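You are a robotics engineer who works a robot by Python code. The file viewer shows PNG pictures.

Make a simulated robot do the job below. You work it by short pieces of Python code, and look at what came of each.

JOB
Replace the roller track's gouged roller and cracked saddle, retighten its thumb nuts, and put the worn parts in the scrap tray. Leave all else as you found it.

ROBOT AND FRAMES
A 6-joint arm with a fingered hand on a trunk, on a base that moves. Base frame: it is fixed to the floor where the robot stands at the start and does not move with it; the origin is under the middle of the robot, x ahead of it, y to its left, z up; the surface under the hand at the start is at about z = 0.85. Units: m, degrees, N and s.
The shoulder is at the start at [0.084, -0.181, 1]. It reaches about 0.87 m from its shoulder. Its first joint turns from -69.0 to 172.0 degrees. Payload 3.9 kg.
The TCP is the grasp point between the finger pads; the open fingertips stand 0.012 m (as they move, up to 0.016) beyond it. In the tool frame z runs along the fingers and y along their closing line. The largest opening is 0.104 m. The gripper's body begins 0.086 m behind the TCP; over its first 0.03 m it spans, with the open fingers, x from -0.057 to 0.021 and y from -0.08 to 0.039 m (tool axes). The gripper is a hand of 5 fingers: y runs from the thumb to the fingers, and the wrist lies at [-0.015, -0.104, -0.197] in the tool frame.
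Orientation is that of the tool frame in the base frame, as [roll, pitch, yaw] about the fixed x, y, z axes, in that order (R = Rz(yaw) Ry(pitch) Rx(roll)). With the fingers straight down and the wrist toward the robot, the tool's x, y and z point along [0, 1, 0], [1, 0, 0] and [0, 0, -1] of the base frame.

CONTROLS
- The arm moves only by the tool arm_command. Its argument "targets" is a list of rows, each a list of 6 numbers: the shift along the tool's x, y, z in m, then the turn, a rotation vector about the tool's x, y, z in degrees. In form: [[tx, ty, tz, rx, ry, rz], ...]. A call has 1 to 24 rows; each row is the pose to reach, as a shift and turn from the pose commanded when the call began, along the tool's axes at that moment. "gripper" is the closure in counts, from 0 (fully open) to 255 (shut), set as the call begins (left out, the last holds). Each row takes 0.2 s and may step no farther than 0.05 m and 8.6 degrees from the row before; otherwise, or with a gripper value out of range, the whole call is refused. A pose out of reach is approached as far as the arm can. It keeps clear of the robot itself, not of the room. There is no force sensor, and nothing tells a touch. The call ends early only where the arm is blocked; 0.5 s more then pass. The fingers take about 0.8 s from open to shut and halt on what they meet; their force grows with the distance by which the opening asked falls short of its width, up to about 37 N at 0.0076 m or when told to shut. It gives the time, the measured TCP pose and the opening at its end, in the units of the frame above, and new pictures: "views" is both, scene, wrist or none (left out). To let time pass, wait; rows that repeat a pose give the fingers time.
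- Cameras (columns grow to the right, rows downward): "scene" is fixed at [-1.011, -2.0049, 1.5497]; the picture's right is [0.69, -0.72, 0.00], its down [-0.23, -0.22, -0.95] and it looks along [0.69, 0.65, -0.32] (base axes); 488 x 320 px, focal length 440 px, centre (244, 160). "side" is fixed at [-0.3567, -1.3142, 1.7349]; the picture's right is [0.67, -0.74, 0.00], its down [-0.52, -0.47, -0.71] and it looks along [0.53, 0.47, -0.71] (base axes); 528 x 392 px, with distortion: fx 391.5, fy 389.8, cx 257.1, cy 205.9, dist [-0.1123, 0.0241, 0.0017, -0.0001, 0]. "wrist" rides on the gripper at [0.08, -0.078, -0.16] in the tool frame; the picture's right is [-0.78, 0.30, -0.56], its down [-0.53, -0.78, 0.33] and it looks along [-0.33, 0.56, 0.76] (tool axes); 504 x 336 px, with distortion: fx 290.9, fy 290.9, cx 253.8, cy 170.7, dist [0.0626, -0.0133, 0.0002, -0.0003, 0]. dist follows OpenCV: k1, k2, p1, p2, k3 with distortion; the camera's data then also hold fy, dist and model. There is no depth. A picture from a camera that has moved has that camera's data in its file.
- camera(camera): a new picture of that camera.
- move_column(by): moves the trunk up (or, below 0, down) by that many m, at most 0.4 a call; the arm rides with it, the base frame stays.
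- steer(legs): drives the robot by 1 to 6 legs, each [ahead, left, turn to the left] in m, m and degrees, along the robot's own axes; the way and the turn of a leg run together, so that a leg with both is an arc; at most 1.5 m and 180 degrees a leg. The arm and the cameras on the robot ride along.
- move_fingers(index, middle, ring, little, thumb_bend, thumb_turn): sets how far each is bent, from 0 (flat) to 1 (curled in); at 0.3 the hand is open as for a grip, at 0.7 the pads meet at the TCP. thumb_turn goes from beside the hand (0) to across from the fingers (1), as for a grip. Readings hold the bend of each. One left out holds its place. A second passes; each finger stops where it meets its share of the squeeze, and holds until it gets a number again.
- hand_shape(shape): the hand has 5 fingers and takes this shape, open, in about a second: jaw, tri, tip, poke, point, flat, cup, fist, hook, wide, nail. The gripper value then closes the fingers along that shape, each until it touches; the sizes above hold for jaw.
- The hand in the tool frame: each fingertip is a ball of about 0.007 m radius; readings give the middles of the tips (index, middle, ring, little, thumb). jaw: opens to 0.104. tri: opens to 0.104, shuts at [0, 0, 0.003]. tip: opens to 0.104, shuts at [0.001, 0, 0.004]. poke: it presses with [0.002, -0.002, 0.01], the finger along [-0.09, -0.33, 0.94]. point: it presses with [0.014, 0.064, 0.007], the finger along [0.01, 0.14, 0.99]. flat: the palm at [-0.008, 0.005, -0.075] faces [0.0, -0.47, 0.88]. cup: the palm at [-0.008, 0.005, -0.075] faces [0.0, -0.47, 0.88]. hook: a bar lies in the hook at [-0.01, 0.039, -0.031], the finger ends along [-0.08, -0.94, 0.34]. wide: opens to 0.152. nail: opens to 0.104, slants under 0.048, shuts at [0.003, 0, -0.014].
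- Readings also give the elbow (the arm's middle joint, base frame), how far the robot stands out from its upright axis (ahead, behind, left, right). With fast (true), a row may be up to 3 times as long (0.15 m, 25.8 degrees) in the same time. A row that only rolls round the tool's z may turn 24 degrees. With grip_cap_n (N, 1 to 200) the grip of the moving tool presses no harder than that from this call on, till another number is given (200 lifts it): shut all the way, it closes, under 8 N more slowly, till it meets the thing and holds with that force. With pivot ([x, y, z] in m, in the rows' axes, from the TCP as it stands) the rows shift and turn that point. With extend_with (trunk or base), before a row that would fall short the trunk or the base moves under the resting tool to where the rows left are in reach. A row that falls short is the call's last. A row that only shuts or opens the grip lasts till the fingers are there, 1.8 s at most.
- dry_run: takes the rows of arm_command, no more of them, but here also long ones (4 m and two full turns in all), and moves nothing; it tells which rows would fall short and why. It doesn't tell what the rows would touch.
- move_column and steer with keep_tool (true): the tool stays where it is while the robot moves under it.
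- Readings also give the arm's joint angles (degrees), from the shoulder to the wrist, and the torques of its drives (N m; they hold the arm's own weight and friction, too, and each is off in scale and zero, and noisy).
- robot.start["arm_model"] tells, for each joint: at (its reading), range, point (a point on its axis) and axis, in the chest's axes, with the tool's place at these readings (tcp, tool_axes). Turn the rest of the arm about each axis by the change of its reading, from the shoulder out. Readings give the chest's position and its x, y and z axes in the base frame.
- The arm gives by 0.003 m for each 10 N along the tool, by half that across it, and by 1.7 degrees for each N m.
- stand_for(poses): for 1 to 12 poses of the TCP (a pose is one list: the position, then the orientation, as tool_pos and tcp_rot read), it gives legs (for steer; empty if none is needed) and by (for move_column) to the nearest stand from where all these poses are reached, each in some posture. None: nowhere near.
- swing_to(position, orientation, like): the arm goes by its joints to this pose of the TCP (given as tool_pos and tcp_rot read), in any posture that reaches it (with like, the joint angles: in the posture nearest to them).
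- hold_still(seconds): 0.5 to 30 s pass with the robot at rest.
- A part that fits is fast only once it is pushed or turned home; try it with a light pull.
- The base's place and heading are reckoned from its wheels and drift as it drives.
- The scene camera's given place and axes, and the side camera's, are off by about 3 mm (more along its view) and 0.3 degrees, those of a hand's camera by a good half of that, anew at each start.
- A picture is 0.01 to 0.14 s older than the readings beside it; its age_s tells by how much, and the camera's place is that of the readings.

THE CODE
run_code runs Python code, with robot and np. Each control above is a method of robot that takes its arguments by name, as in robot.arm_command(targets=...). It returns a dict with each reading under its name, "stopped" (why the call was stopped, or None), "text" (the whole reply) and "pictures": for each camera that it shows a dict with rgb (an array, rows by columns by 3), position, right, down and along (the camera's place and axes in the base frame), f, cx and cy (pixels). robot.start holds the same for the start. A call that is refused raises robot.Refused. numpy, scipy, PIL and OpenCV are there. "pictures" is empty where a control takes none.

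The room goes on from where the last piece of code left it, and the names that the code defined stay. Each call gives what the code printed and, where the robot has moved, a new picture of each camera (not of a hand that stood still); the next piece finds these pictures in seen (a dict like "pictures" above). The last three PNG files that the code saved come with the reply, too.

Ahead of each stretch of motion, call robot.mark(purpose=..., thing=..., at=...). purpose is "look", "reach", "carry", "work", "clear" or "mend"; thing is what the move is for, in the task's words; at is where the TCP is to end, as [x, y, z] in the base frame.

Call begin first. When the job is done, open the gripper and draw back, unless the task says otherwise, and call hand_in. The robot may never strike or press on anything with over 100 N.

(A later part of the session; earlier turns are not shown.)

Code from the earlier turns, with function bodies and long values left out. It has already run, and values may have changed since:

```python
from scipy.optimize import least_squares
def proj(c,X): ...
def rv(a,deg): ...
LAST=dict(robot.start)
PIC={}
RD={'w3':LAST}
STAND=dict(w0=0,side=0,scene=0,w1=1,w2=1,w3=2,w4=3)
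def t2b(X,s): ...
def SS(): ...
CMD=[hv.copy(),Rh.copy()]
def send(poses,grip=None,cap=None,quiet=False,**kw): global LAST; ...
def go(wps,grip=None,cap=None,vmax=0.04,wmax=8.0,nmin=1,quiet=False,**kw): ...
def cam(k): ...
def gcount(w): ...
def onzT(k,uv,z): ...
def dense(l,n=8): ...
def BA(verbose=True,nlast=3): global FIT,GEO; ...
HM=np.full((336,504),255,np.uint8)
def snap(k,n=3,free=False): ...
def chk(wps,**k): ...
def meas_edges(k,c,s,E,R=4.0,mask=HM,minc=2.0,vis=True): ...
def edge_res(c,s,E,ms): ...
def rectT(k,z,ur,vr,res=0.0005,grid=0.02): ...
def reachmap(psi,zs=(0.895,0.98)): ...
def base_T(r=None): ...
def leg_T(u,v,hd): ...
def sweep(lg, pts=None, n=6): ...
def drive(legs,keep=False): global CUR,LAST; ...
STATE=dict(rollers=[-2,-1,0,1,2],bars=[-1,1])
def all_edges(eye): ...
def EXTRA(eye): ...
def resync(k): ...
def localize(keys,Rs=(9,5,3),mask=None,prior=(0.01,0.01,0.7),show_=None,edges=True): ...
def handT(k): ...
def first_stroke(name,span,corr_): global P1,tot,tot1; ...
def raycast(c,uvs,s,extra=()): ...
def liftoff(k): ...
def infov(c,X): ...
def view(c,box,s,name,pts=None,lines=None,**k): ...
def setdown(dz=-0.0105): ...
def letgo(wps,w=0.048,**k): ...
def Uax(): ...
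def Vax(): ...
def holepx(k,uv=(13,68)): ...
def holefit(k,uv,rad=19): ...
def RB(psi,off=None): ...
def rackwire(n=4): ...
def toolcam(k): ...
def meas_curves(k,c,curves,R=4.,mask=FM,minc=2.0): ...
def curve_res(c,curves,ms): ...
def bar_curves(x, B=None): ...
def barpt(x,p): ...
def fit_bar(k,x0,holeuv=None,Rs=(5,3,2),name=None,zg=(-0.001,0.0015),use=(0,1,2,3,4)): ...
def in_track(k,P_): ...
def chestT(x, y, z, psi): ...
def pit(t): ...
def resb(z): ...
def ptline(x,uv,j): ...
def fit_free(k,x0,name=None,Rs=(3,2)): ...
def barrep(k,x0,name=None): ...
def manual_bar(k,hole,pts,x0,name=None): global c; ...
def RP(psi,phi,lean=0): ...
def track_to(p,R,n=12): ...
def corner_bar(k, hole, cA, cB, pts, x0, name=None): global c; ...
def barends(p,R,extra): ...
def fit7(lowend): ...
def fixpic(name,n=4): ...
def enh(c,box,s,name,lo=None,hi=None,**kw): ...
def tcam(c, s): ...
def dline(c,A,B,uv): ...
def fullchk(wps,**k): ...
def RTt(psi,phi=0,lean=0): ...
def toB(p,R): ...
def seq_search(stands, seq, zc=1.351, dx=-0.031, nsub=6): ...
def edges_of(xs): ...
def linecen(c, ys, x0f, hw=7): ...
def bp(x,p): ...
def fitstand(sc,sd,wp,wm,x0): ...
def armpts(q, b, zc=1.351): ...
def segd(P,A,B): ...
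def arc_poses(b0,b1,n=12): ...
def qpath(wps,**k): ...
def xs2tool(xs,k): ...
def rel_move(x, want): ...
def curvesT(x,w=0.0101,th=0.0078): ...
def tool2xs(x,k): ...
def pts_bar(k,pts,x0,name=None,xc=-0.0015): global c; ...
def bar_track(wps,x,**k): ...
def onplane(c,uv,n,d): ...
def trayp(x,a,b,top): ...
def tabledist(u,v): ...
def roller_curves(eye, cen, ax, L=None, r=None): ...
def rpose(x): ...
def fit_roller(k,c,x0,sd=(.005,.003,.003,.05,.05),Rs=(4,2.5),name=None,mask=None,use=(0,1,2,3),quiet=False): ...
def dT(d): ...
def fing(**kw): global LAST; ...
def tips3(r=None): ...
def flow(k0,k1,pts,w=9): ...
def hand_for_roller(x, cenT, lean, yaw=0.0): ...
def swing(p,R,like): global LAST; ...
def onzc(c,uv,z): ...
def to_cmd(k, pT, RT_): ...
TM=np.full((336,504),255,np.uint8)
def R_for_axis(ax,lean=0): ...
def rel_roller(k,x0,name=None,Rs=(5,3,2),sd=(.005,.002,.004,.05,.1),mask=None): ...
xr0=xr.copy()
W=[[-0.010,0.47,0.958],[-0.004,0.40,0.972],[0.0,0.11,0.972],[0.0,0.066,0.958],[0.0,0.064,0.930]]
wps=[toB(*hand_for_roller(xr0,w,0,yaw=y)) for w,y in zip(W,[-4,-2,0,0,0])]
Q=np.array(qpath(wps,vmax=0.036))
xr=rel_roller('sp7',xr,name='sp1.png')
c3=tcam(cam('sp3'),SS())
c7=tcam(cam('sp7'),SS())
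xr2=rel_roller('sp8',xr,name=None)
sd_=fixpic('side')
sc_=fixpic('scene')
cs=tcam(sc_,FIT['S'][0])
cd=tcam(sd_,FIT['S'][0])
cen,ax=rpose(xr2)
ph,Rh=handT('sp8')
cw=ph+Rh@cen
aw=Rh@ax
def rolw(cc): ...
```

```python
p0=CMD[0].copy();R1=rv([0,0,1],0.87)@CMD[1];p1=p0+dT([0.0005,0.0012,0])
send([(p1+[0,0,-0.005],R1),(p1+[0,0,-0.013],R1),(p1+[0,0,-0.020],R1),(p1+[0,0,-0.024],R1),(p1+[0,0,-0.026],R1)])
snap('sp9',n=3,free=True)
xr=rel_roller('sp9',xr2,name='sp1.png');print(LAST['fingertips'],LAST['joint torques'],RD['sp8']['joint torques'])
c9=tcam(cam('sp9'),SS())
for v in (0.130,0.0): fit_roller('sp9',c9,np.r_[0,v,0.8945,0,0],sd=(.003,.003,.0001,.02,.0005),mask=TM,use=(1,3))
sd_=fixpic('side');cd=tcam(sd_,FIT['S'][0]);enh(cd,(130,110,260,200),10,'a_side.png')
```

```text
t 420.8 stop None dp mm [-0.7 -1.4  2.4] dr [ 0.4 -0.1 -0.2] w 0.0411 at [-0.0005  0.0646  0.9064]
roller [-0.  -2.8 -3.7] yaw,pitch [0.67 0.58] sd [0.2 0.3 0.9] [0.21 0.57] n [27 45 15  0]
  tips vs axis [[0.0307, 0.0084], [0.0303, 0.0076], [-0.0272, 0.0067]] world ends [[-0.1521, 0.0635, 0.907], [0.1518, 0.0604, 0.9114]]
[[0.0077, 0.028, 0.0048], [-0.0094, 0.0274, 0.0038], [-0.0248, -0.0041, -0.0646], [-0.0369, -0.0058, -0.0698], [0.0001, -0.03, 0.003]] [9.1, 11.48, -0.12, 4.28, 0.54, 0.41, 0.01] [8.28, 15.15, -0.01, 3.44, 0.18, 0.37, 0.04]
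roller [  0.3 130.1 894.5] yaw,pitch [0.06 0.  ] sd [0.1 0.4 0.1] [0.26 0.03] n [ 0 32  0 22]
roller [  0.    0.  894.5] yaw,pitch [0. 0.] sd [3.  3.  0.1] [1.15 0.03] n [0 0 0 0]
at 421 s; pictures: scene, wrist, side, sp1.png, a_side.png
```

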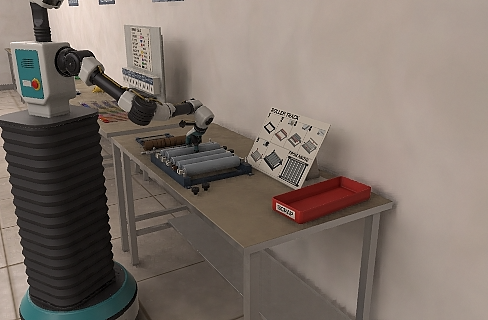

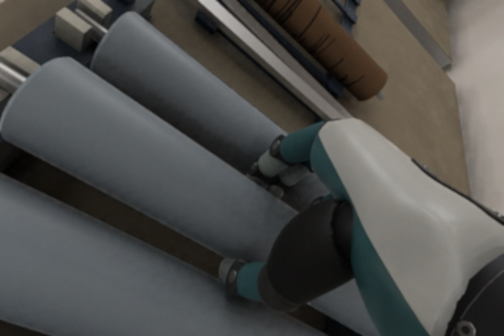

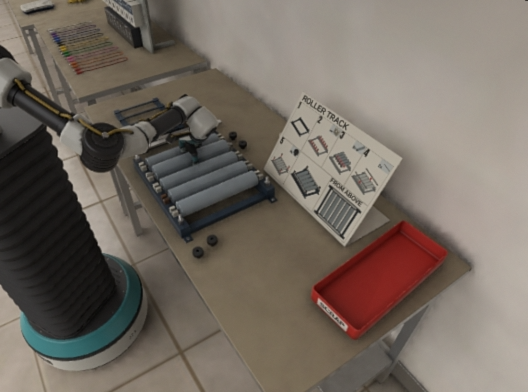

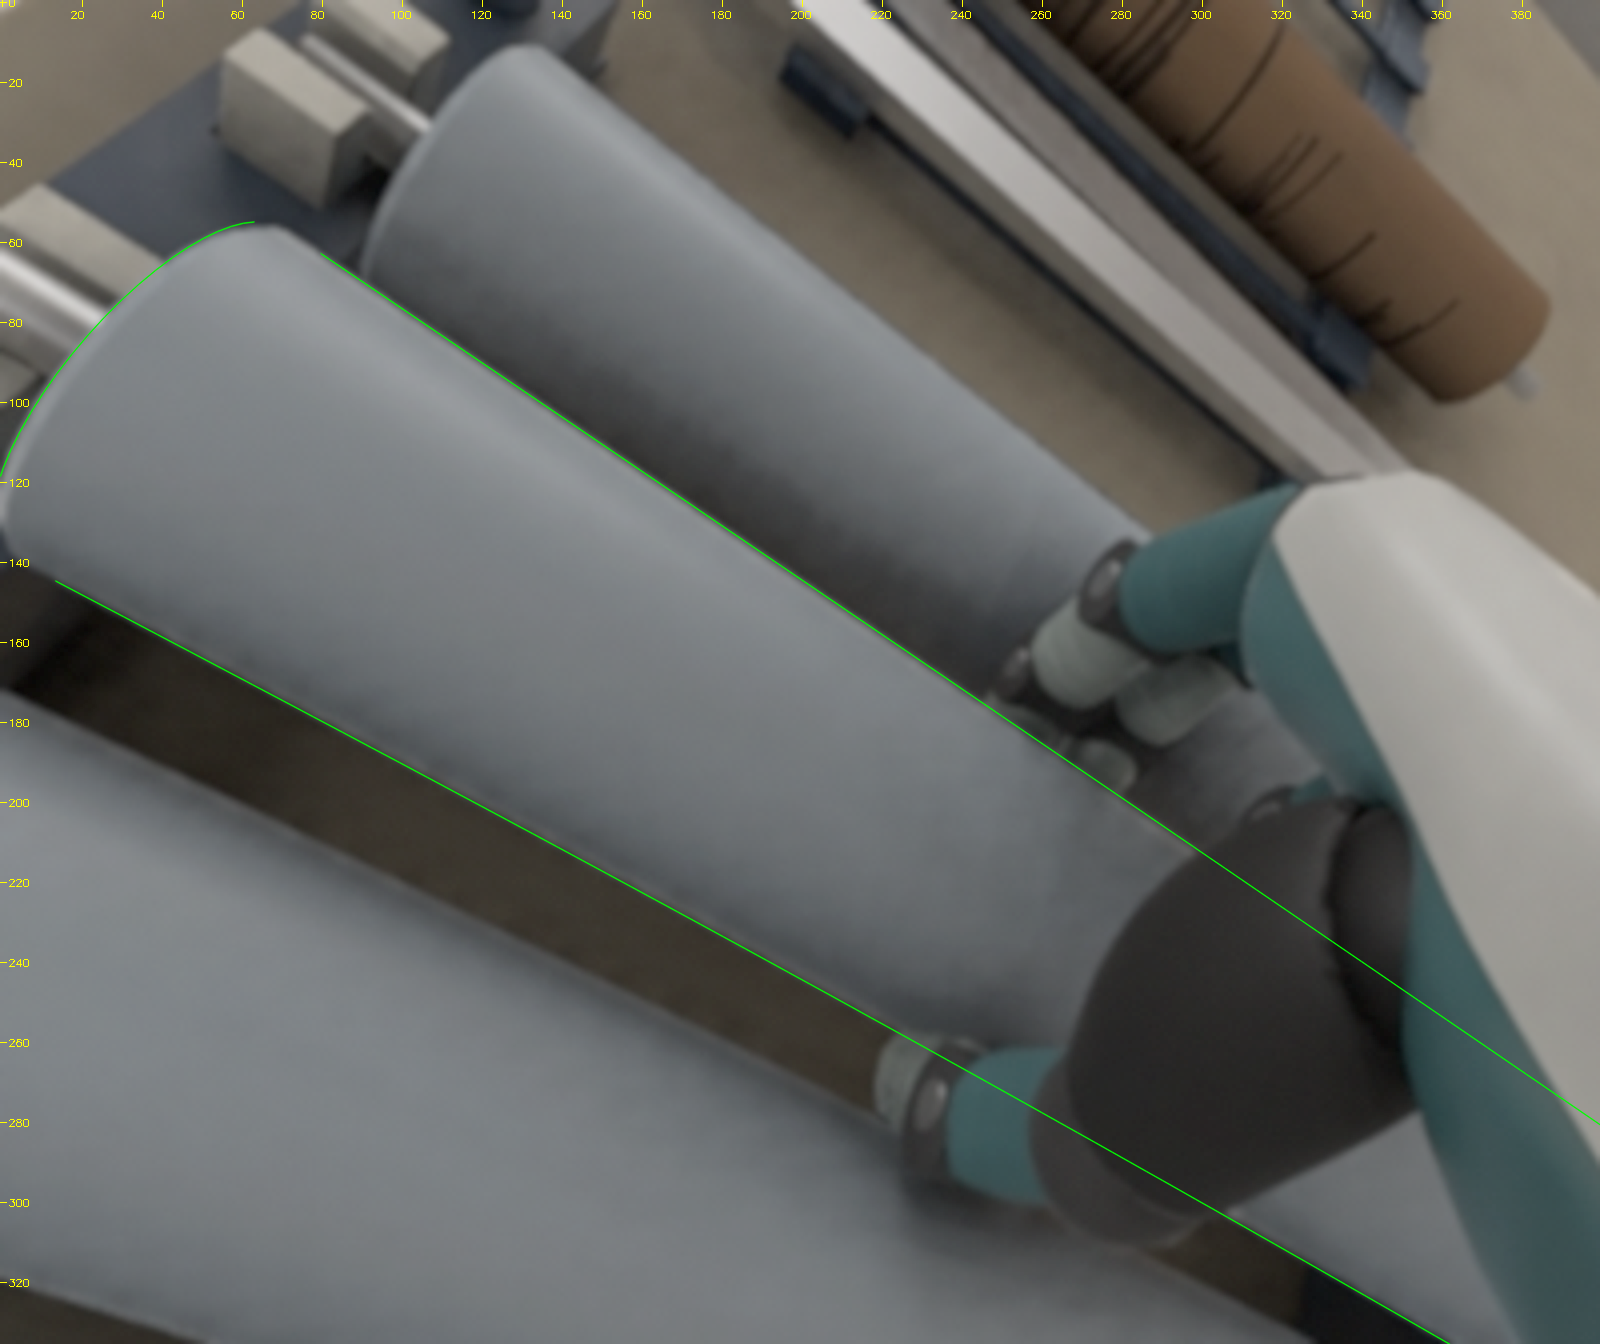

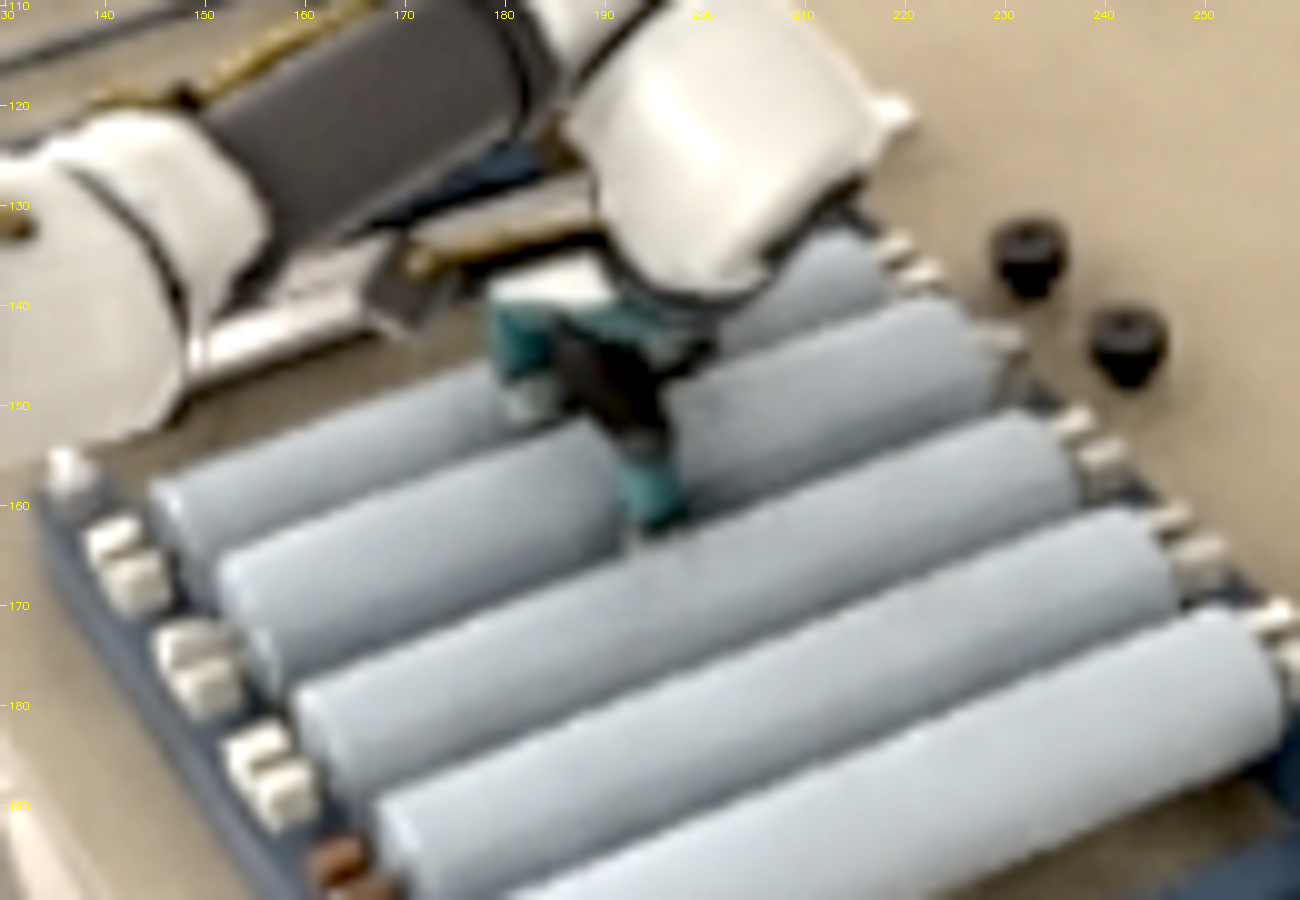

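```python
p0=CMD[0].copy();R1=rv([0,0,1],0.7)@CMD[1];p1=p0+dT([0.0,0.0008,0.002])
send([(p1,R1)]*2)
snap('sp10',n=3,free=True)
xr=rel_roller('sp10',xr,name=None);print(LAST['fingertips'],LAST['joint torques'])
c9=tcam(cam('sp10'),SS())
fit_roller('sp10',c9,np.r_[0,0.130,0.8945,0,0],sd=(.003,.003,.0001,.02,.0005),mask=TM,use=(1,3))
sd_=fixpic('side',8);cd=tcam(sd_,FIT['S'][0]);enh(cd,(200,125,250,165),24,'a_side.png');view(cam('sp10'),(0,0,168,140),7,'b.png',ticks=10)
```

```text
t 421.5 stop None dp mm [ 0.4 -2.7  1.1] dr [ 0.  -0.3  0. ] w 0.0412 at [0.001  0.0644 0.9071]
roller [-0.  -3.  -3.9] yaw,pitch [1.02 0.57] sd [0.2 0.3 0.9] [0.21 0.57] n [27 44 17  0]
  tips vs axis [[0.0302, 0.0078], [0.0306, 0.0078], [-0.027, 0.0069]] world ends [[-0.1514, 0.0621, 0.9079], [0.1526, 0.0613, 0.9132]]
[[0.0083, 0.0273, 0.004], [-0.0094, 0.0274, 0.0038], [-0.0248, -0.0041, -0.0646], [-0.0369, -0.0058, -0.0698], [0.0001, -0.03, 0.003]] [8.44, 12.17, -0.02, 4.91, 0.98, 0.36, 0.07]
roller [  0.3 130.6 894.5] yaw,pitch [0.59 0.  ] sd [0.1 0.4 0.1] [0.27 0.03] n [ 0 31  0 22]
at 421 s; pictures: scene, wrist, side, a_side.png, b.png
```

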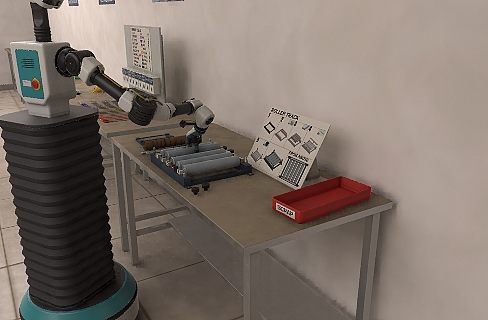

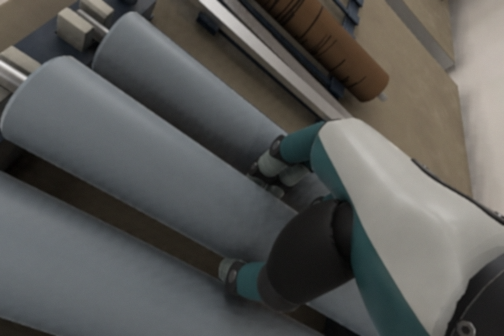

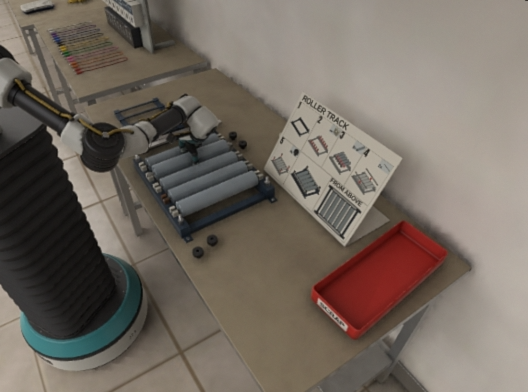

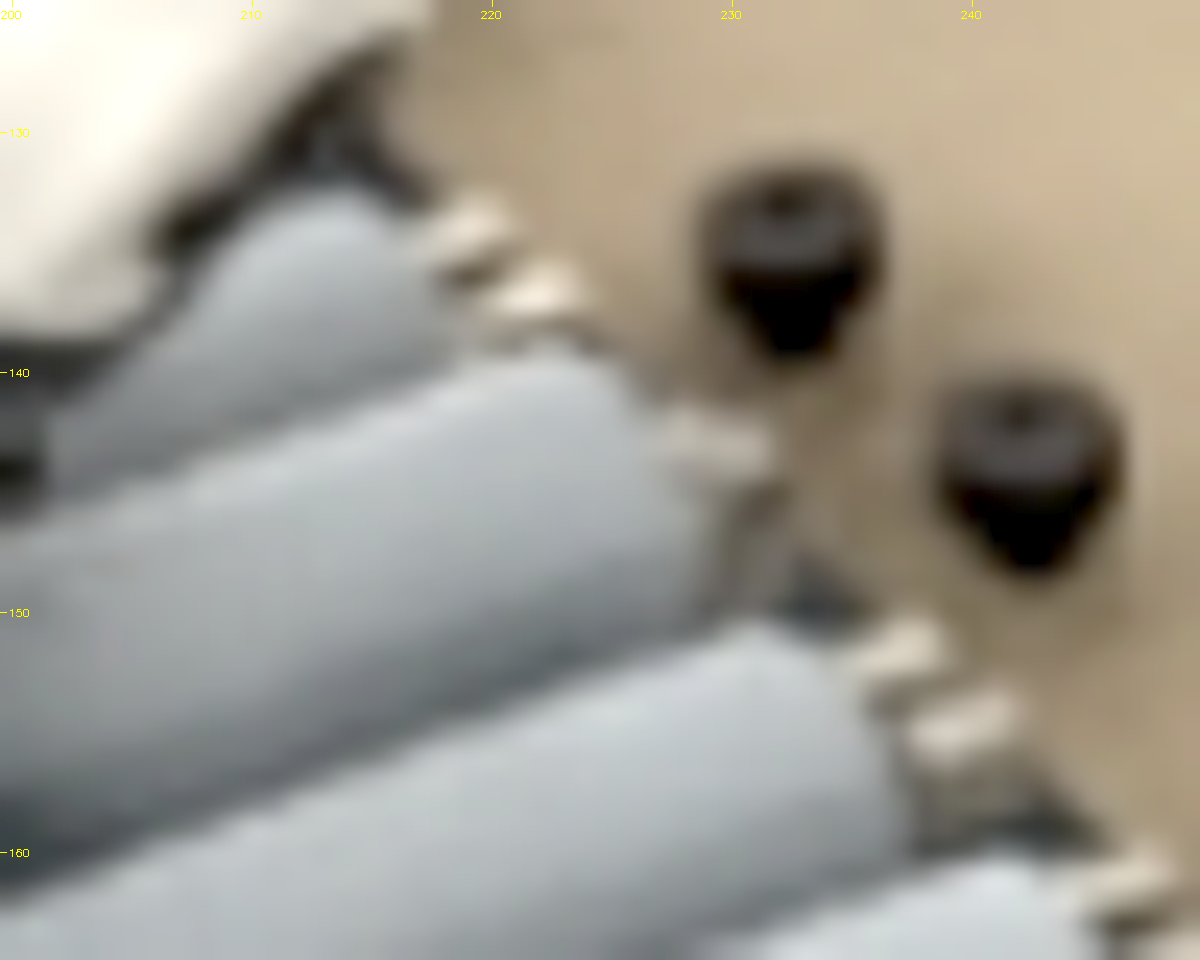

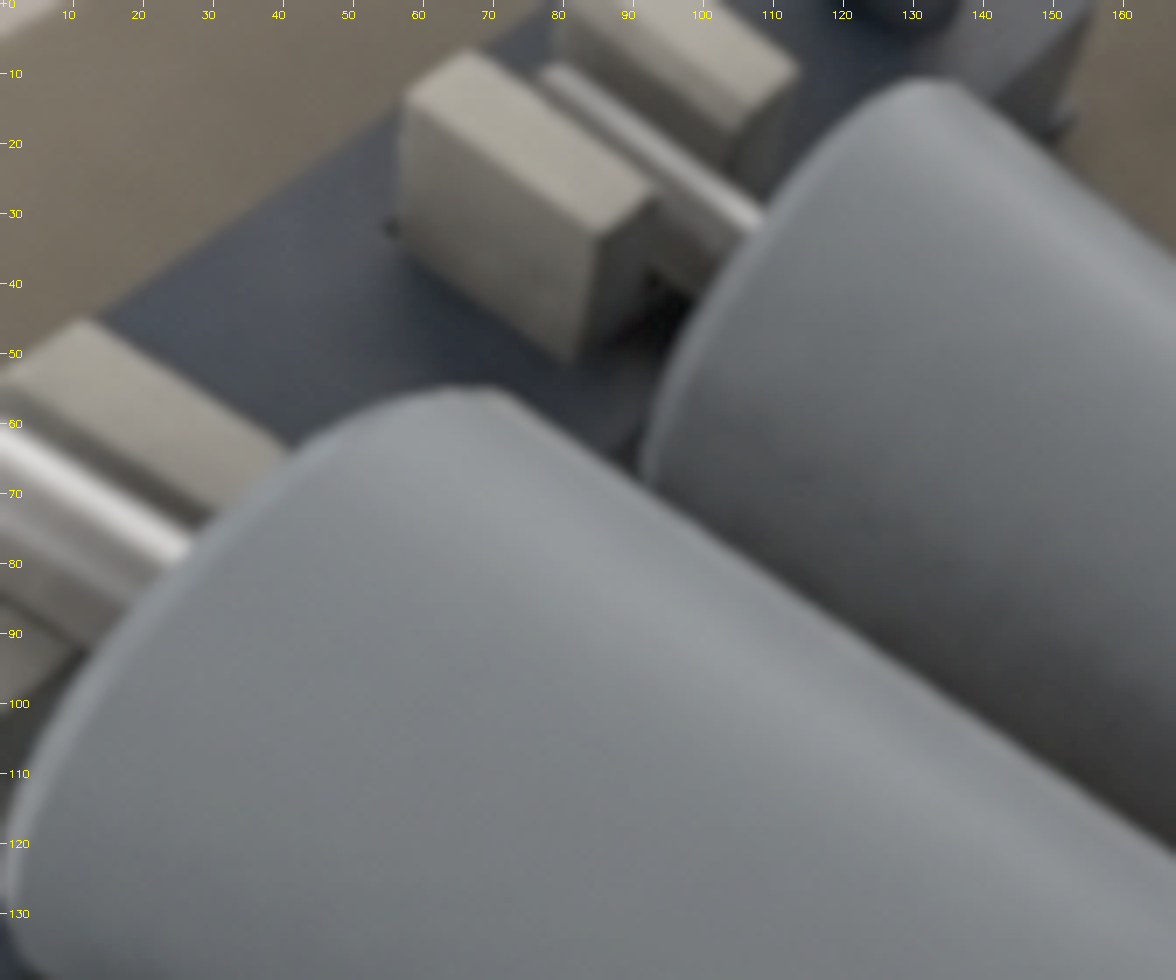

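```python
p0=CMD[0].copy();R1=CMD[1].copy();p1=p0+dT([0.0,0.0,0.0035])
send([(p1,R1)]*3,grip=255,cap=3)
snap('sp11',n=3,free=True)
xr=rel_roller('sp11',xr,name='sp1.png',Rs=(7,4,2));print(LAST['fingertips'],LAST['joint torques'])
c9=tcam(cam('sp11'),SS())
fit_roller('sp11',c9,np.r_[0,0.130,0.8945,0,0],sd=(.003,.003,.0001,.02,.0005),mask=TM,use=(1,3))
```

```text
t 422.5 stop None dp mm [-0.3 -0.8  0.1] dr [ 0.  -0.3  0. ] w 0.0432 at [-0.0002  0.0661  0.9096]
roller [ 0.2 -3.3 -3.2] yaw,pitch [0.88 0.86] sd [0.2 0.3 0.9] [0.21 0.57] n [27 44 17  0]
  tips vs axis [[0.0309, 0.007], [0.0308, 0.0072], [-0.029, 0.0068]] world ends [[-0.1523, 0.063, 0.9094], [0.1517, 0.0631, 0.9162]]
[[0.0097, 0.0278, 0.0039], [-0.0094, 0.0274, 0.0038], [-0.0245, -0.0051, -0.0636], [-0.036, -0.0062, -0.0687], [-0.0006, -0.0323, 0.0035]] [8.67, 12.76, -0.2, 4.59, 0.52, 0.21, 0.09]
roller [ -0.3 130.  894.5] yaw,pitch [-0.16  0.  ] sd [0.1 0.4 0.1] [0.26 0.03] n [ 0 31  0 20]
at 423 s; pictures: scene, wrist, side, sp1.png
```

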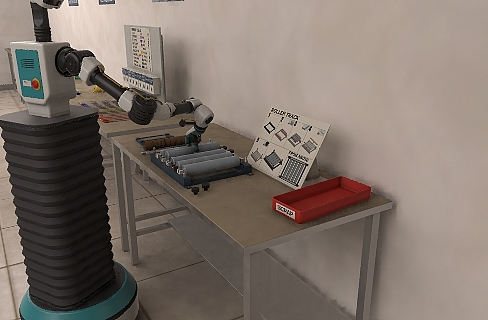

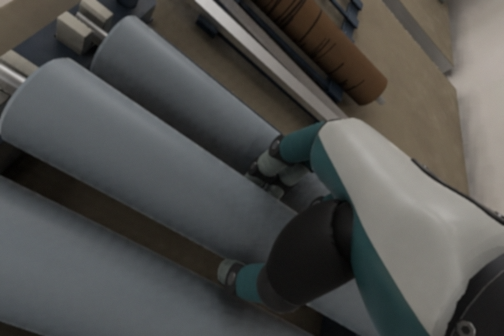

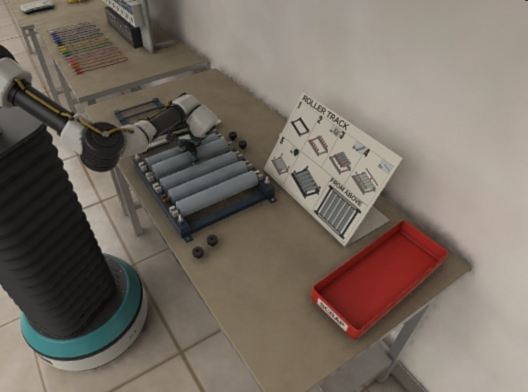

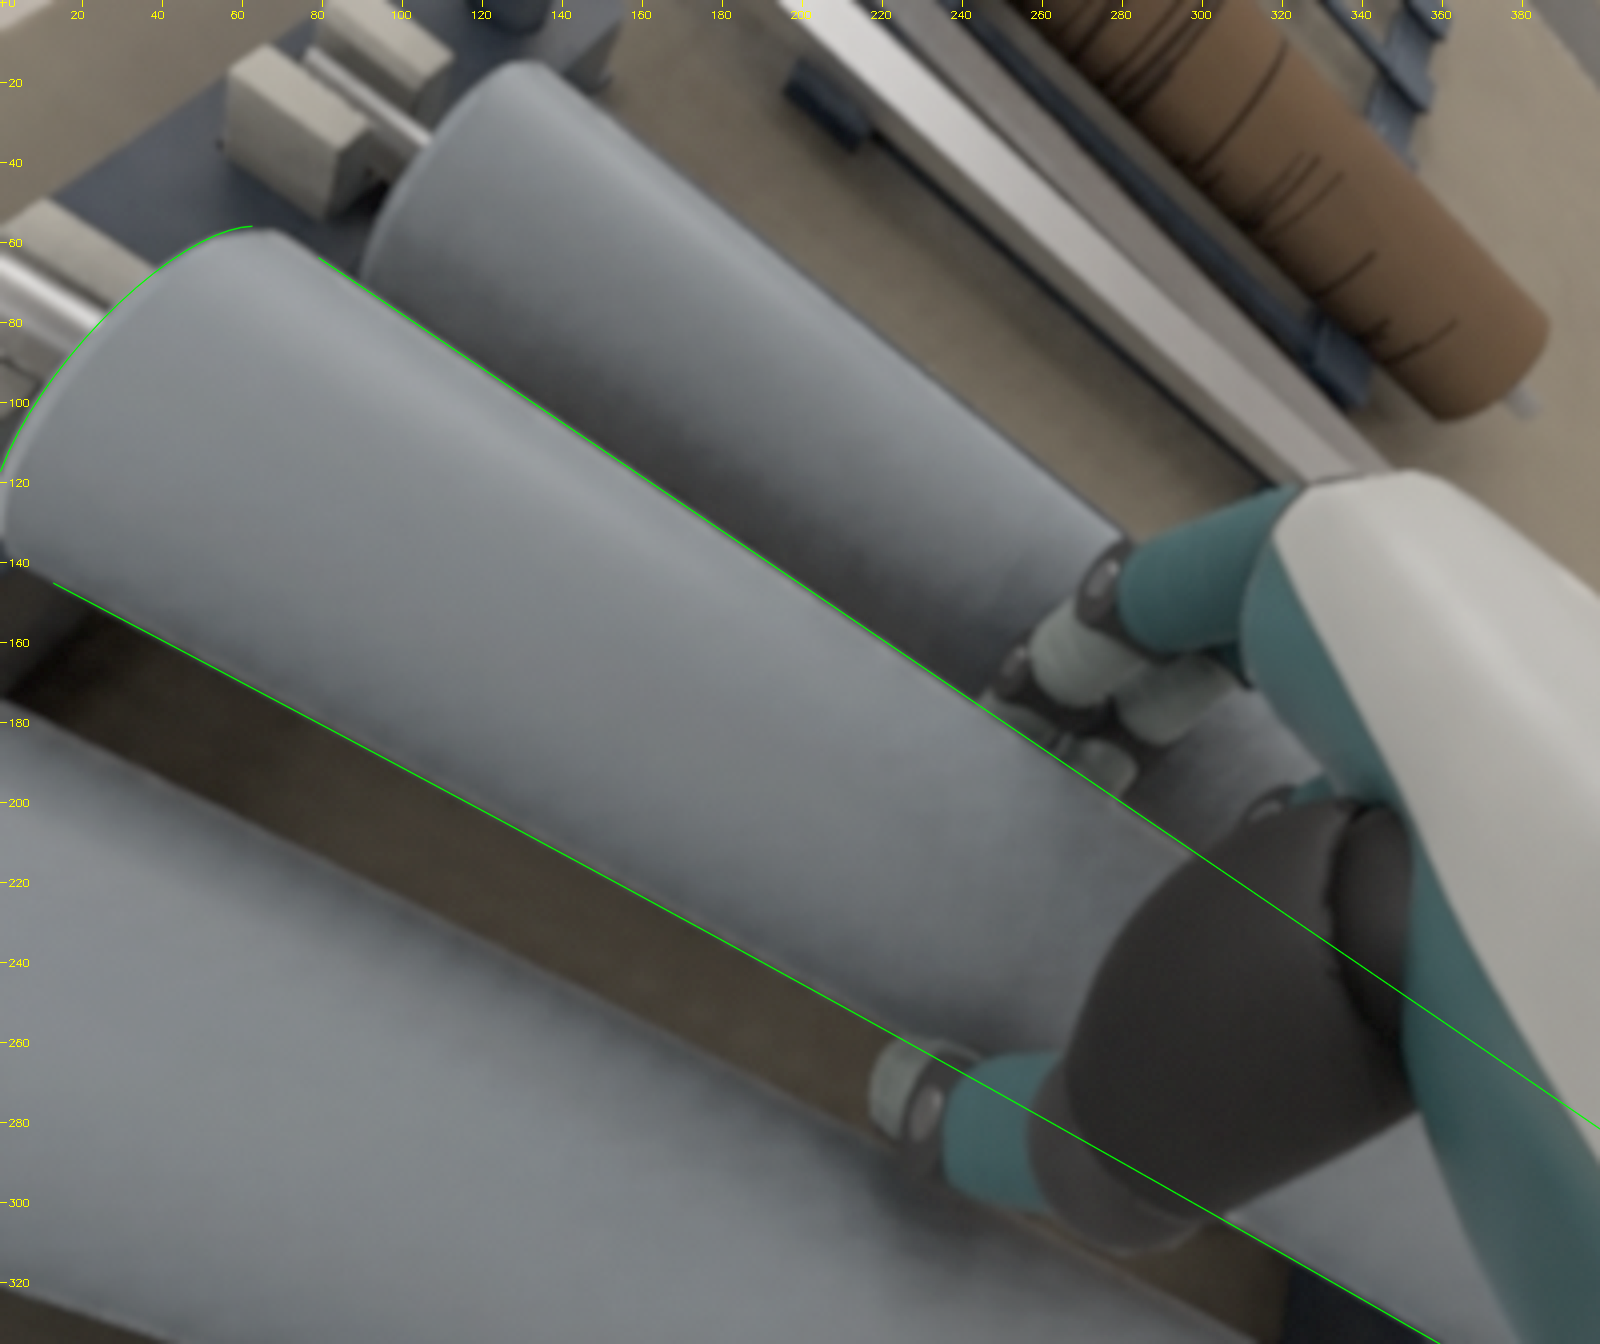

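```python
p0=CMD[0].copy();R1=CMD[1].copy()
send([(p0+dT([0,0.0005,0.0]),R1),(p0+dT([0,0.0005,0.0]),R1),(p0+dT([0,0.0005,0.001]),R1)],grip=gcount(0.0495))
snap('sp12',n=3,free=True)
c9=tcam(cam('sp12'),SS())
x2=fit_roller('sp12',c9,np.r_[0,0.065,0.8945,0,0],sd=(.003,.003,.006,.02,.03),mask=TM,Rs=(7,4,2.5),name='sp1.png')
sd_=fixpic('side',6);cd=tcam(sd_,FIT['S'][0]);enh(cd,(130,110,260,200),10,'a_side.png',lines=[l for v in (0.064,0,-0.064) for l in roller_curves(cd['position'],np.array([0,v,0.8945]),np.array([1.,0,0]))])
```

```text
t 424.1 stop None dp mm [ 0.4 -1.2  0.9] dr [ 0.  -0.3  0.1] w 0.0484 at [0.0005 0.0664 0.9114]
roller [ -0.5  64.2 895.8] yaw,pitch [ 0.22 -0.16] sd [0.2 0.2 0.6] [0.17 0.45] n [45 41  0 20]
at 424 s; pictures: scene, wrist, side, sp1.png, a_side.png
```

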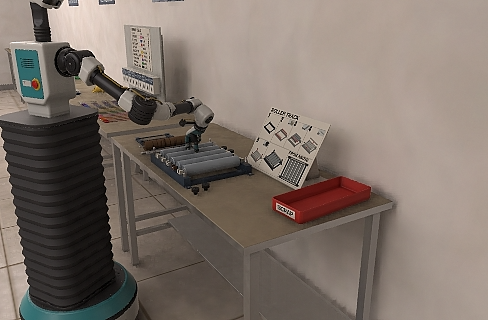

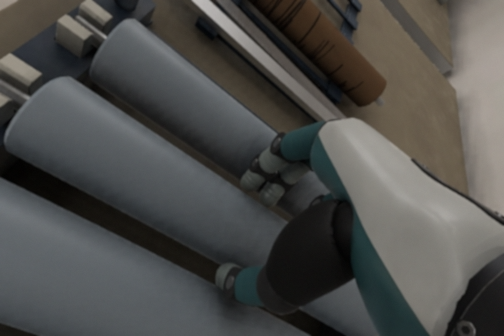

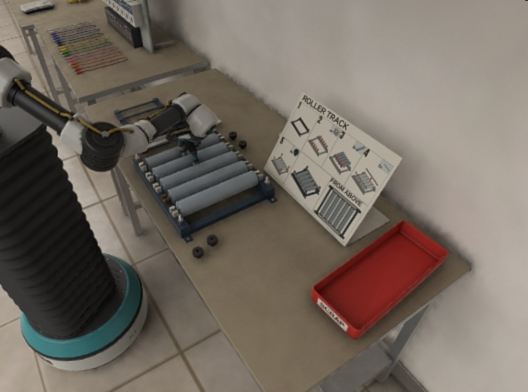

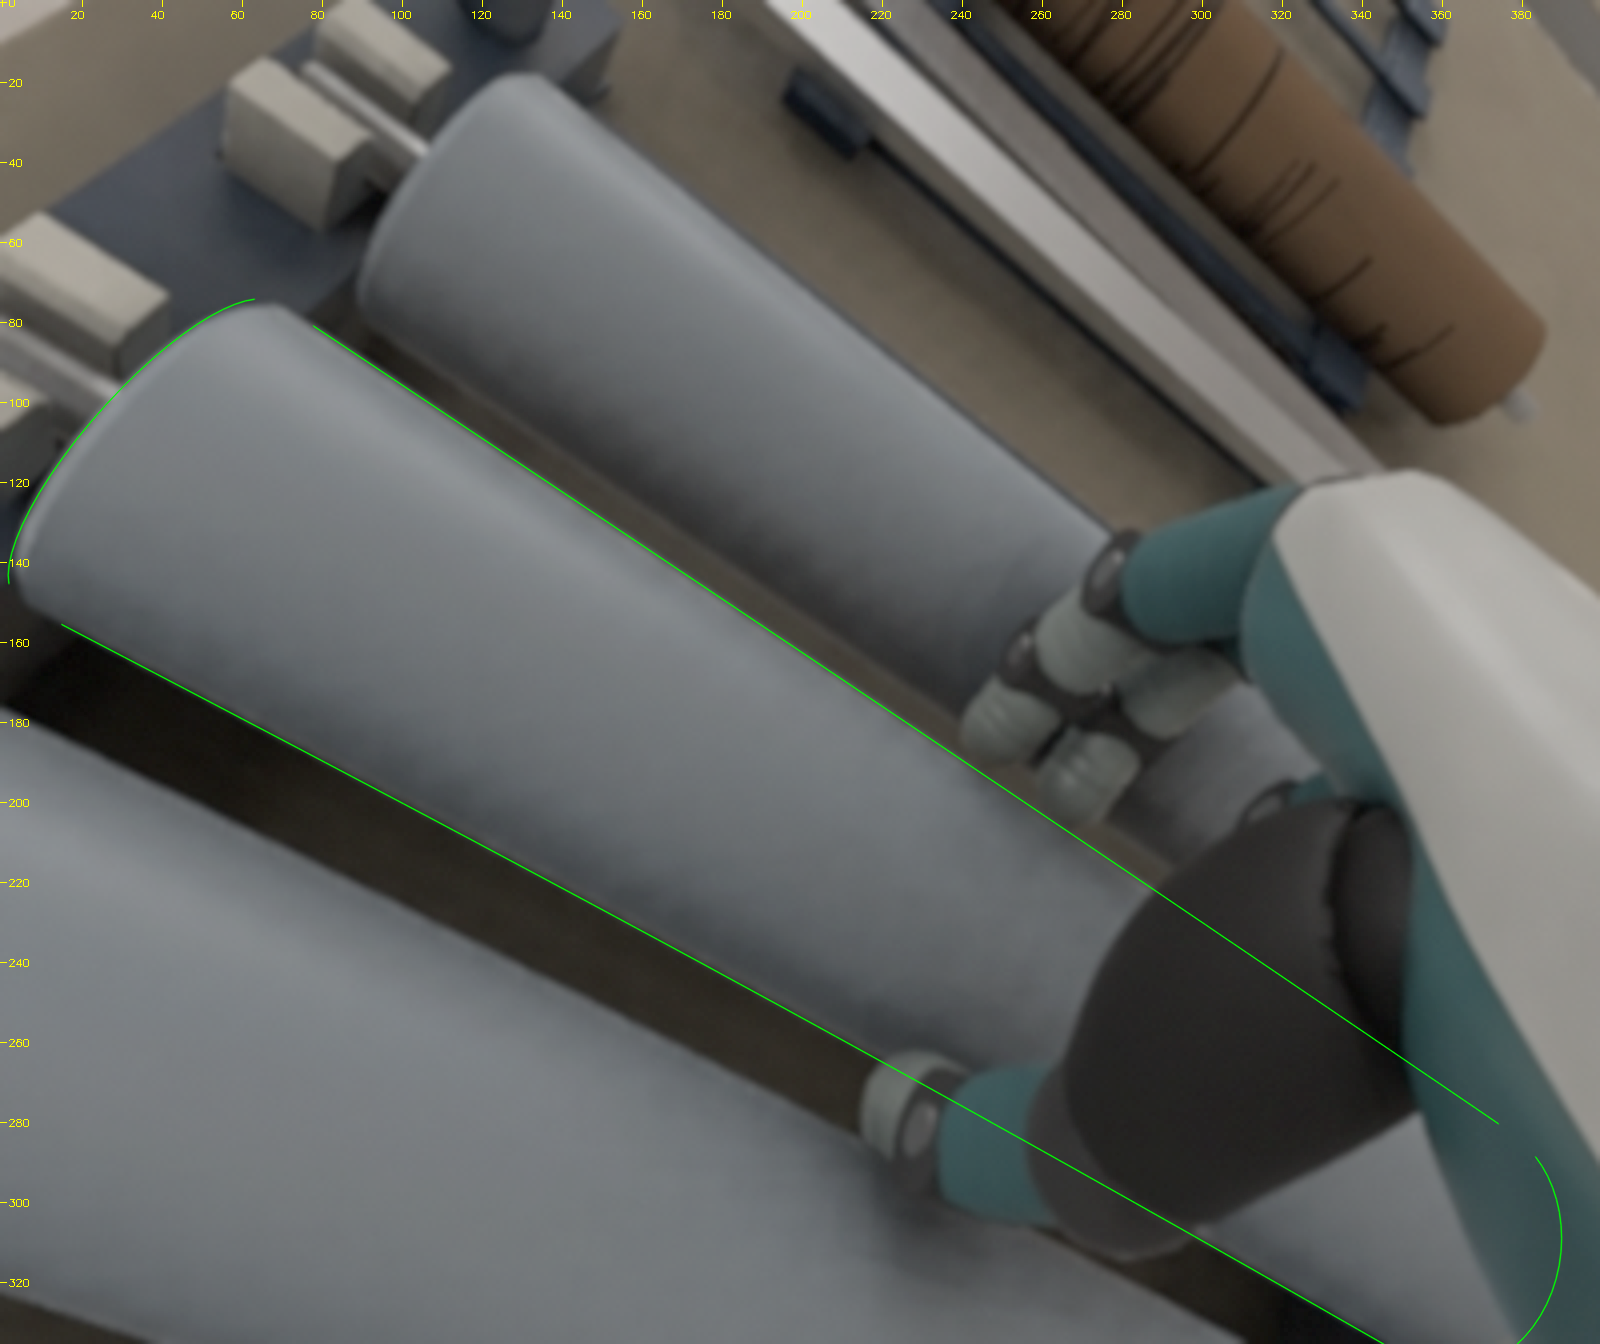

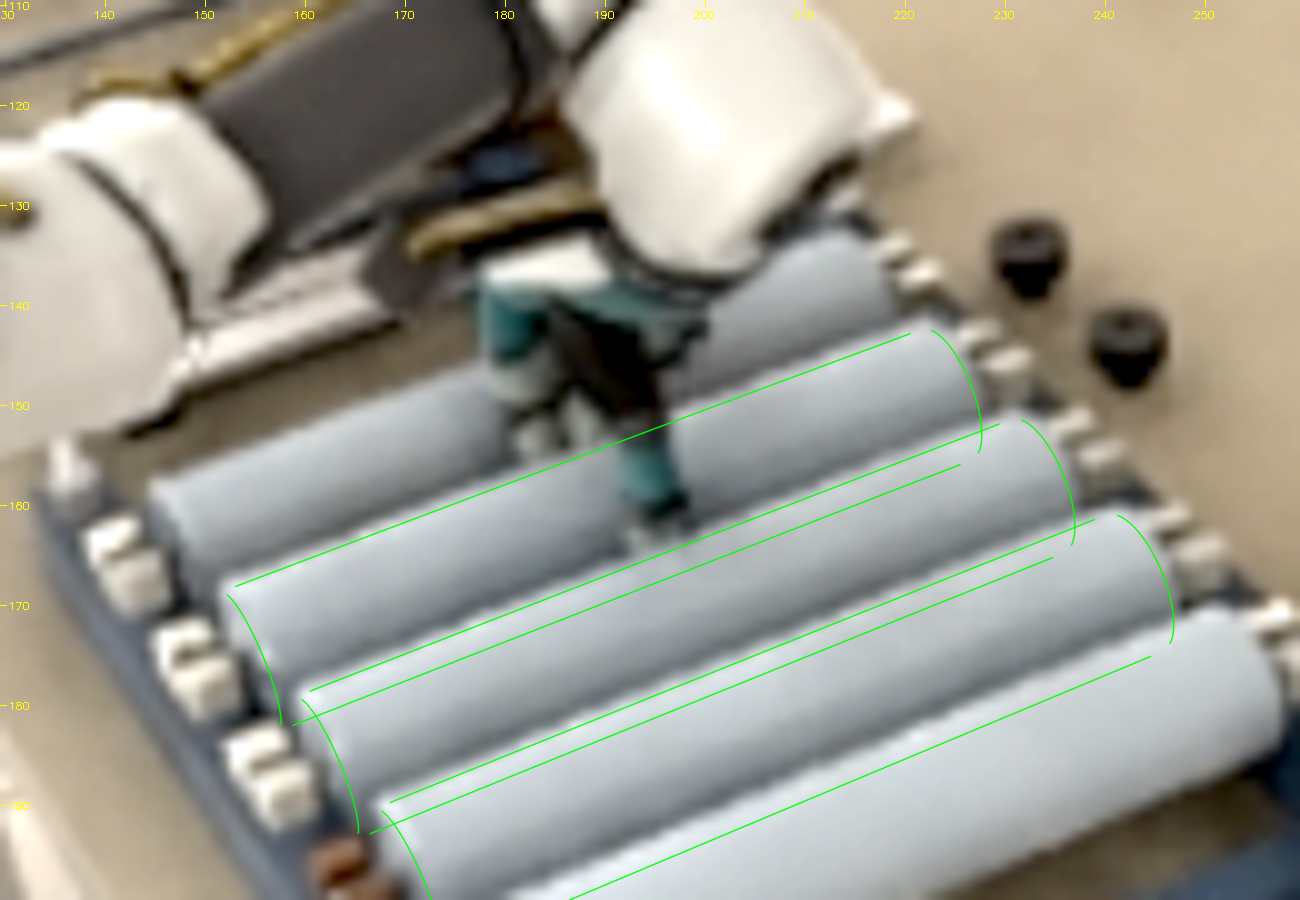

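```python
STATE['rollers']=[-2,-1,0,1,2]
ims=[]
for k in PIC:
    try:
        cc=cam(k);X=t2b([0.38,0.04,0.86],FIT['S'][STAND[k]])
        if infov(cc,np.array([X]))[0]:
            p=proj(cc,X)[0]
            if 10<p[0]<494 and 10<p[1]<326 and HM[int(p[1]),int(p[0])]>0: ims.append((k,np.round(p),round(float(np.linalg.norm(X-cc['position'])),2)))
    except Exception as e: pass
print(len(ims));print(sorted(ims,key=lambda a:a[2])[:40])
```

```text
11
[('fb_open', array([279.,  65.]), 0.38), ('fb_grip', array([279.,  65.]), 0.38), ('fb_l1', array([272.,  71.]), 0.39), ('fb_l2', array([267.,  71.]), 0.39), ('fb_l3', array([266.,  69.]), 0.39), ('w32', array([263.,  79.]), 0.4), ('fb_l4', array([254.,  78.]), 0.4), ('fl_m', array([305.,  90.]), 0.43), ('w4', array([348., 103.]), 0.74), ('w2', array([203.,  53.]), 1.12), ('w3', array([225.,  71.]), 1.12)]
at 424 s; pictures: none, as the robot has not moved
```

```python
from PIL import Image
def crops(items,name,half=24,s=8,cols=4):
    tiles=[]
    for k,uv in items:
        x0,y0=int(uv[0])-half,int(uv[1])-half;x0=min(max(x0,0),504-2*half);y0=min(max(y0,0),336-2*half)
        view(cam(k),(x0,y0,x0+2*half,y0+2*half),s,'_t.png',ticks=10);tiles.append(Image.open('_t.png').convert('RGB').copy())
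    w,h=tiles[0].size;rows=(len(tiles)+cols-1)//cols;im=Image.new('RGB',(w*cols,h*rows))
    for i,t in enumerate(tiles): im.paste(t,((i%cols)*w,(i//cols)*h))
    im.save(name)
crops([('fb_grip',(279,65)),('fb_l4',(254,78)),('w32',(263,79)),('fl_m',(305,90)),('w4',(348,103)),('w2',(203,53))],'a.png',half=28,s=9,cols=3)
view(cam('fb_grip'),(0,0,504,336),2,'b.png')
Image.open('a.png').save('a.png')
```

```text
at 424 s; pictures: _t.png, b.png, a.png
```

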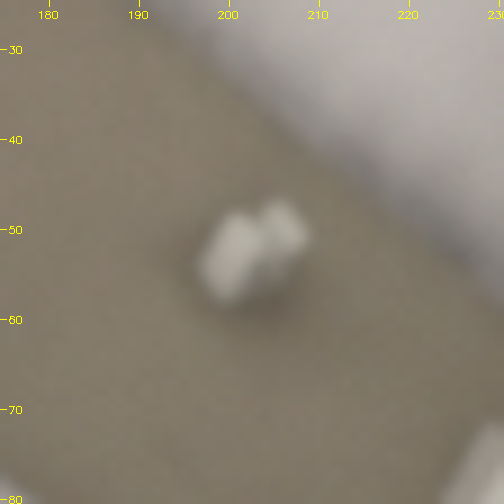

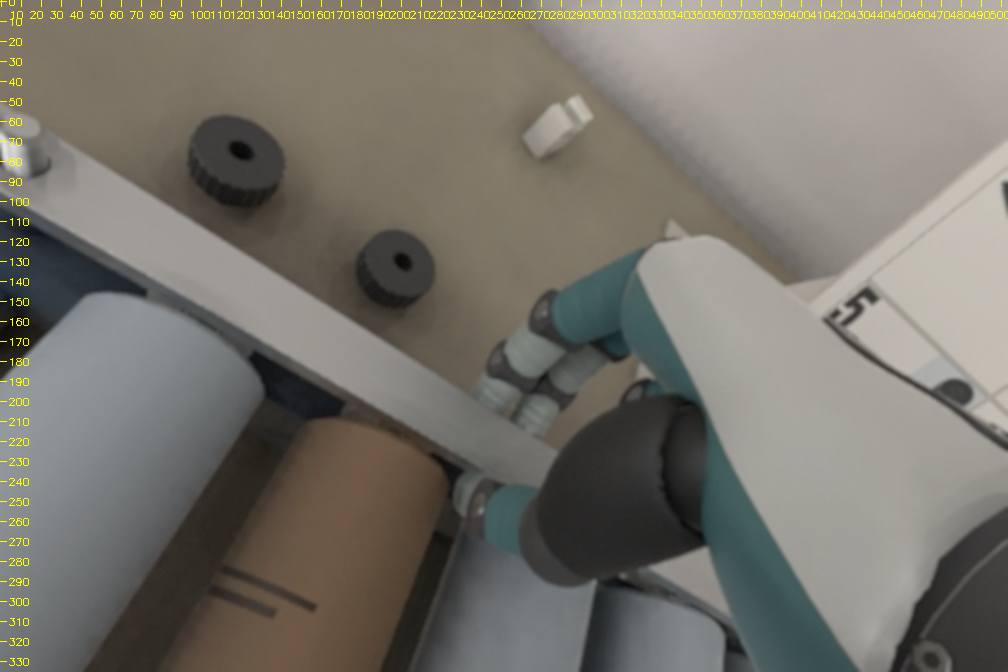

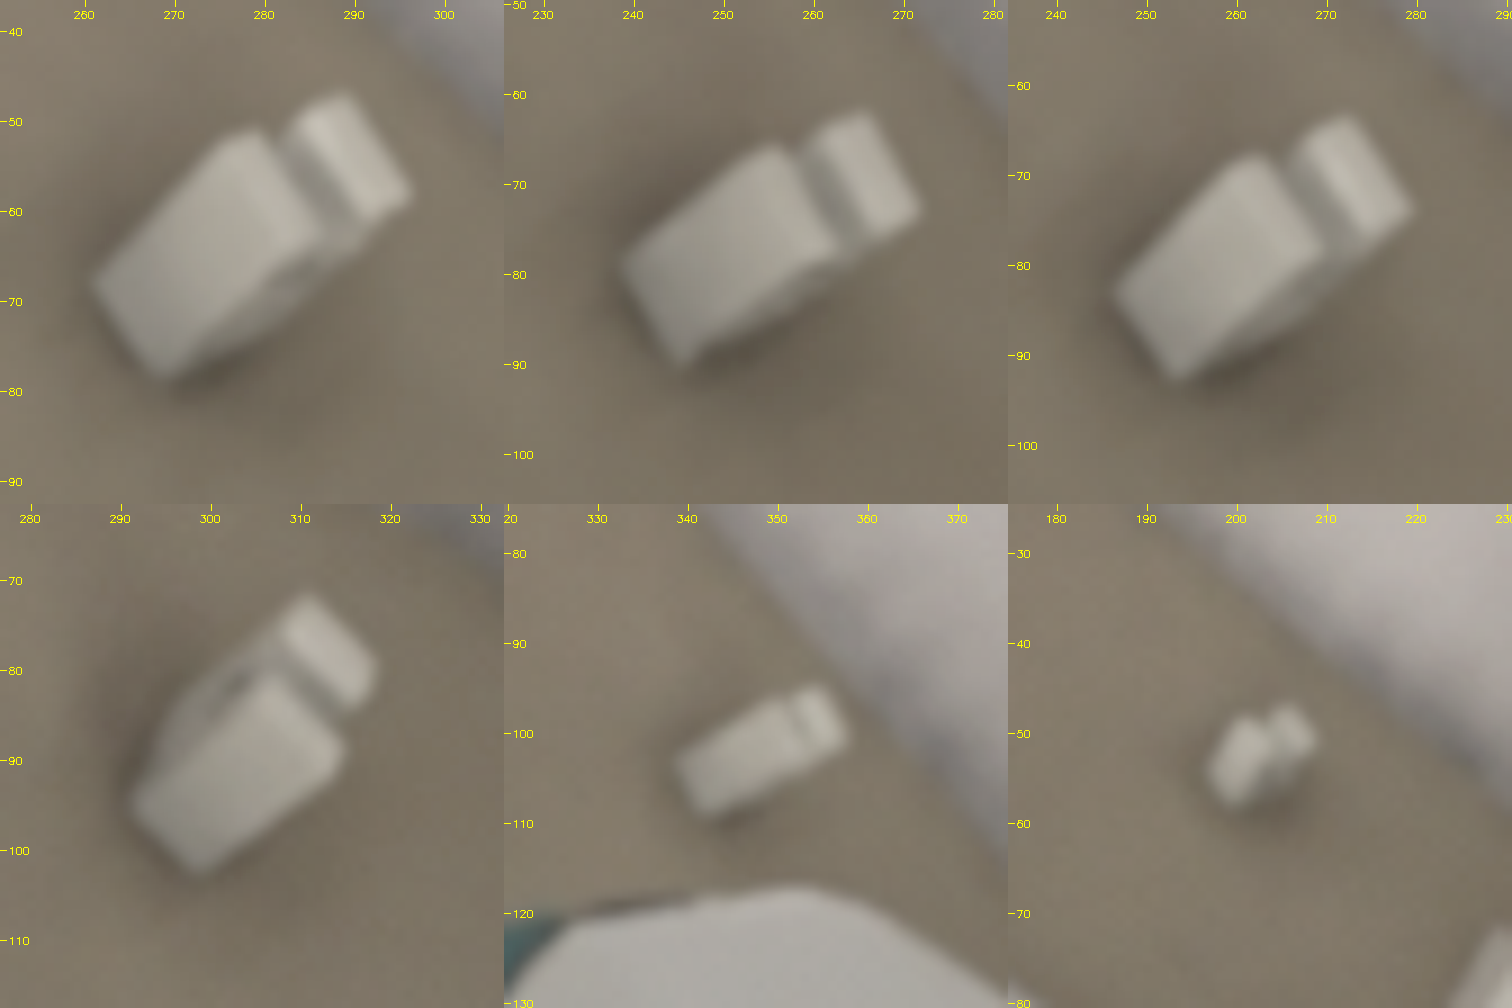

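```python
SO={'fb_grip':[(261,68),(268.5,78.5),(289,47),(296.5,58)],'fl_m':[(291,95),(299,103),(311,71.5),(318.7,79.5)],'w32':[(246.3,83),(253.3,92.7),(272.3,63.3),(279.5,74)],'fb_l4':[(238.3,79),(245.3,90),(265.5,61.7),(272,73)],'w4':[(338.5,103.5),(342,109.3),(354.7,94.5),(358,100.5)],'w2':[(196.5,54),(199.5,58),(205.7,46.7),(209,51)]}
def sres(x):
    u,v,yaw,H,z0=x[:5];Rz=rv([0,0,1],yaw);Pp=np.array([[-.015,.008,0],[-.015,-.008,0],[.015,.008,H],[.015,-.008,H]])@Rz.T+[u,v,z0];r=[]
    for j,(k,uv) in enumerate(SO.items()):
        cc=tcam(cam(k),FIT['S'][STAND[k]]);r.append((proj(cc,Pp)-np.array(uv)-x[5+2*j:7+2*j]).ravel()/0.4)
    return np.r_[np.concatenate(r),x[5:]/0.8,(z0-0.8475)/0.001]
f=least_squares(sres,np.r_[0.38,0.04,0,0.028,0.8475,np.zeros(12)]);print(np.round(f.x,4),np.round(f.fun[:48]*0.4,1))
SPS=f.x[:5].copy()
print(robot.start['arm_model'])
```

```text
[  0.3817   0.0409 -24.393    0.0286   0.847    0.3343  -0.0425   0.2068   0.9299   0.1149  -0.6921  -0.4607  -0.0966   0.1953  -0.3631   0.4771
  -0.08  ] [-0.  -0.1  0.1  0.4 -0.  -0.3  0.  -0.   0.2  0.3  0.1 -0.2 -0.2  0.1 -0.1  0.  -0.  -0.2  0.2  0.3 -0.  -0.  -0.1 -0.3  0.2 -0.2 -0.4 -0.2  0.2
  0.2 -0.1  0.1  0.1 -0.2 -0.1 -0.1  0.   0.1  0.   0.1  0.1  0.1 -0.1  0.   0.4  0.1 -0.2 -0.3]
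{'at': [82.46, 120.74, 0.0, 129.8, 130.86, -94.98, 33.41], 'range': [[-66.0, 170.0], [-23.0, 147.0], [0.0, 0.0], [2.0, 144.0], [-164.0, 164.0], [-115.0, 115.0], [-172.0, 172.0]], 'point': [[0.0389, -0.108, 0.0013], [0.0389, -0.1777, 0.0015], [-0.0115, -0.263, 0.0084], [-0.1252, -0.4618, 0.0542], [-0.0932, -0.4279, 0.1443], [0.0146, -0.3655, 0.3197], [0.0588, -0.3658, 0.2871]], 'axis': [[-0.001, -1.0, 0.0034], [-0.1305, -0.0033, -0.9914], [0.0, 0.0, 0.0], [-0.8516, 0.5124, 0.1104], [0.4252, 0.5522, 0.7171], [0.3254, -0.8326, 0.4482], [0.8044, -0.0054, -0.594]], 'slides': [False, False, False, False, False, False, False], 'tcp': [0.1709, -0.3518, 0.1603], 'tool_axes': [[0.002, 1.0, -0.0063], [0.9585, -0.0002, 0.285], [0.285, -0.0066, -0.9585]]}
at 424 s; pictures: none, as the robot has not moved
```

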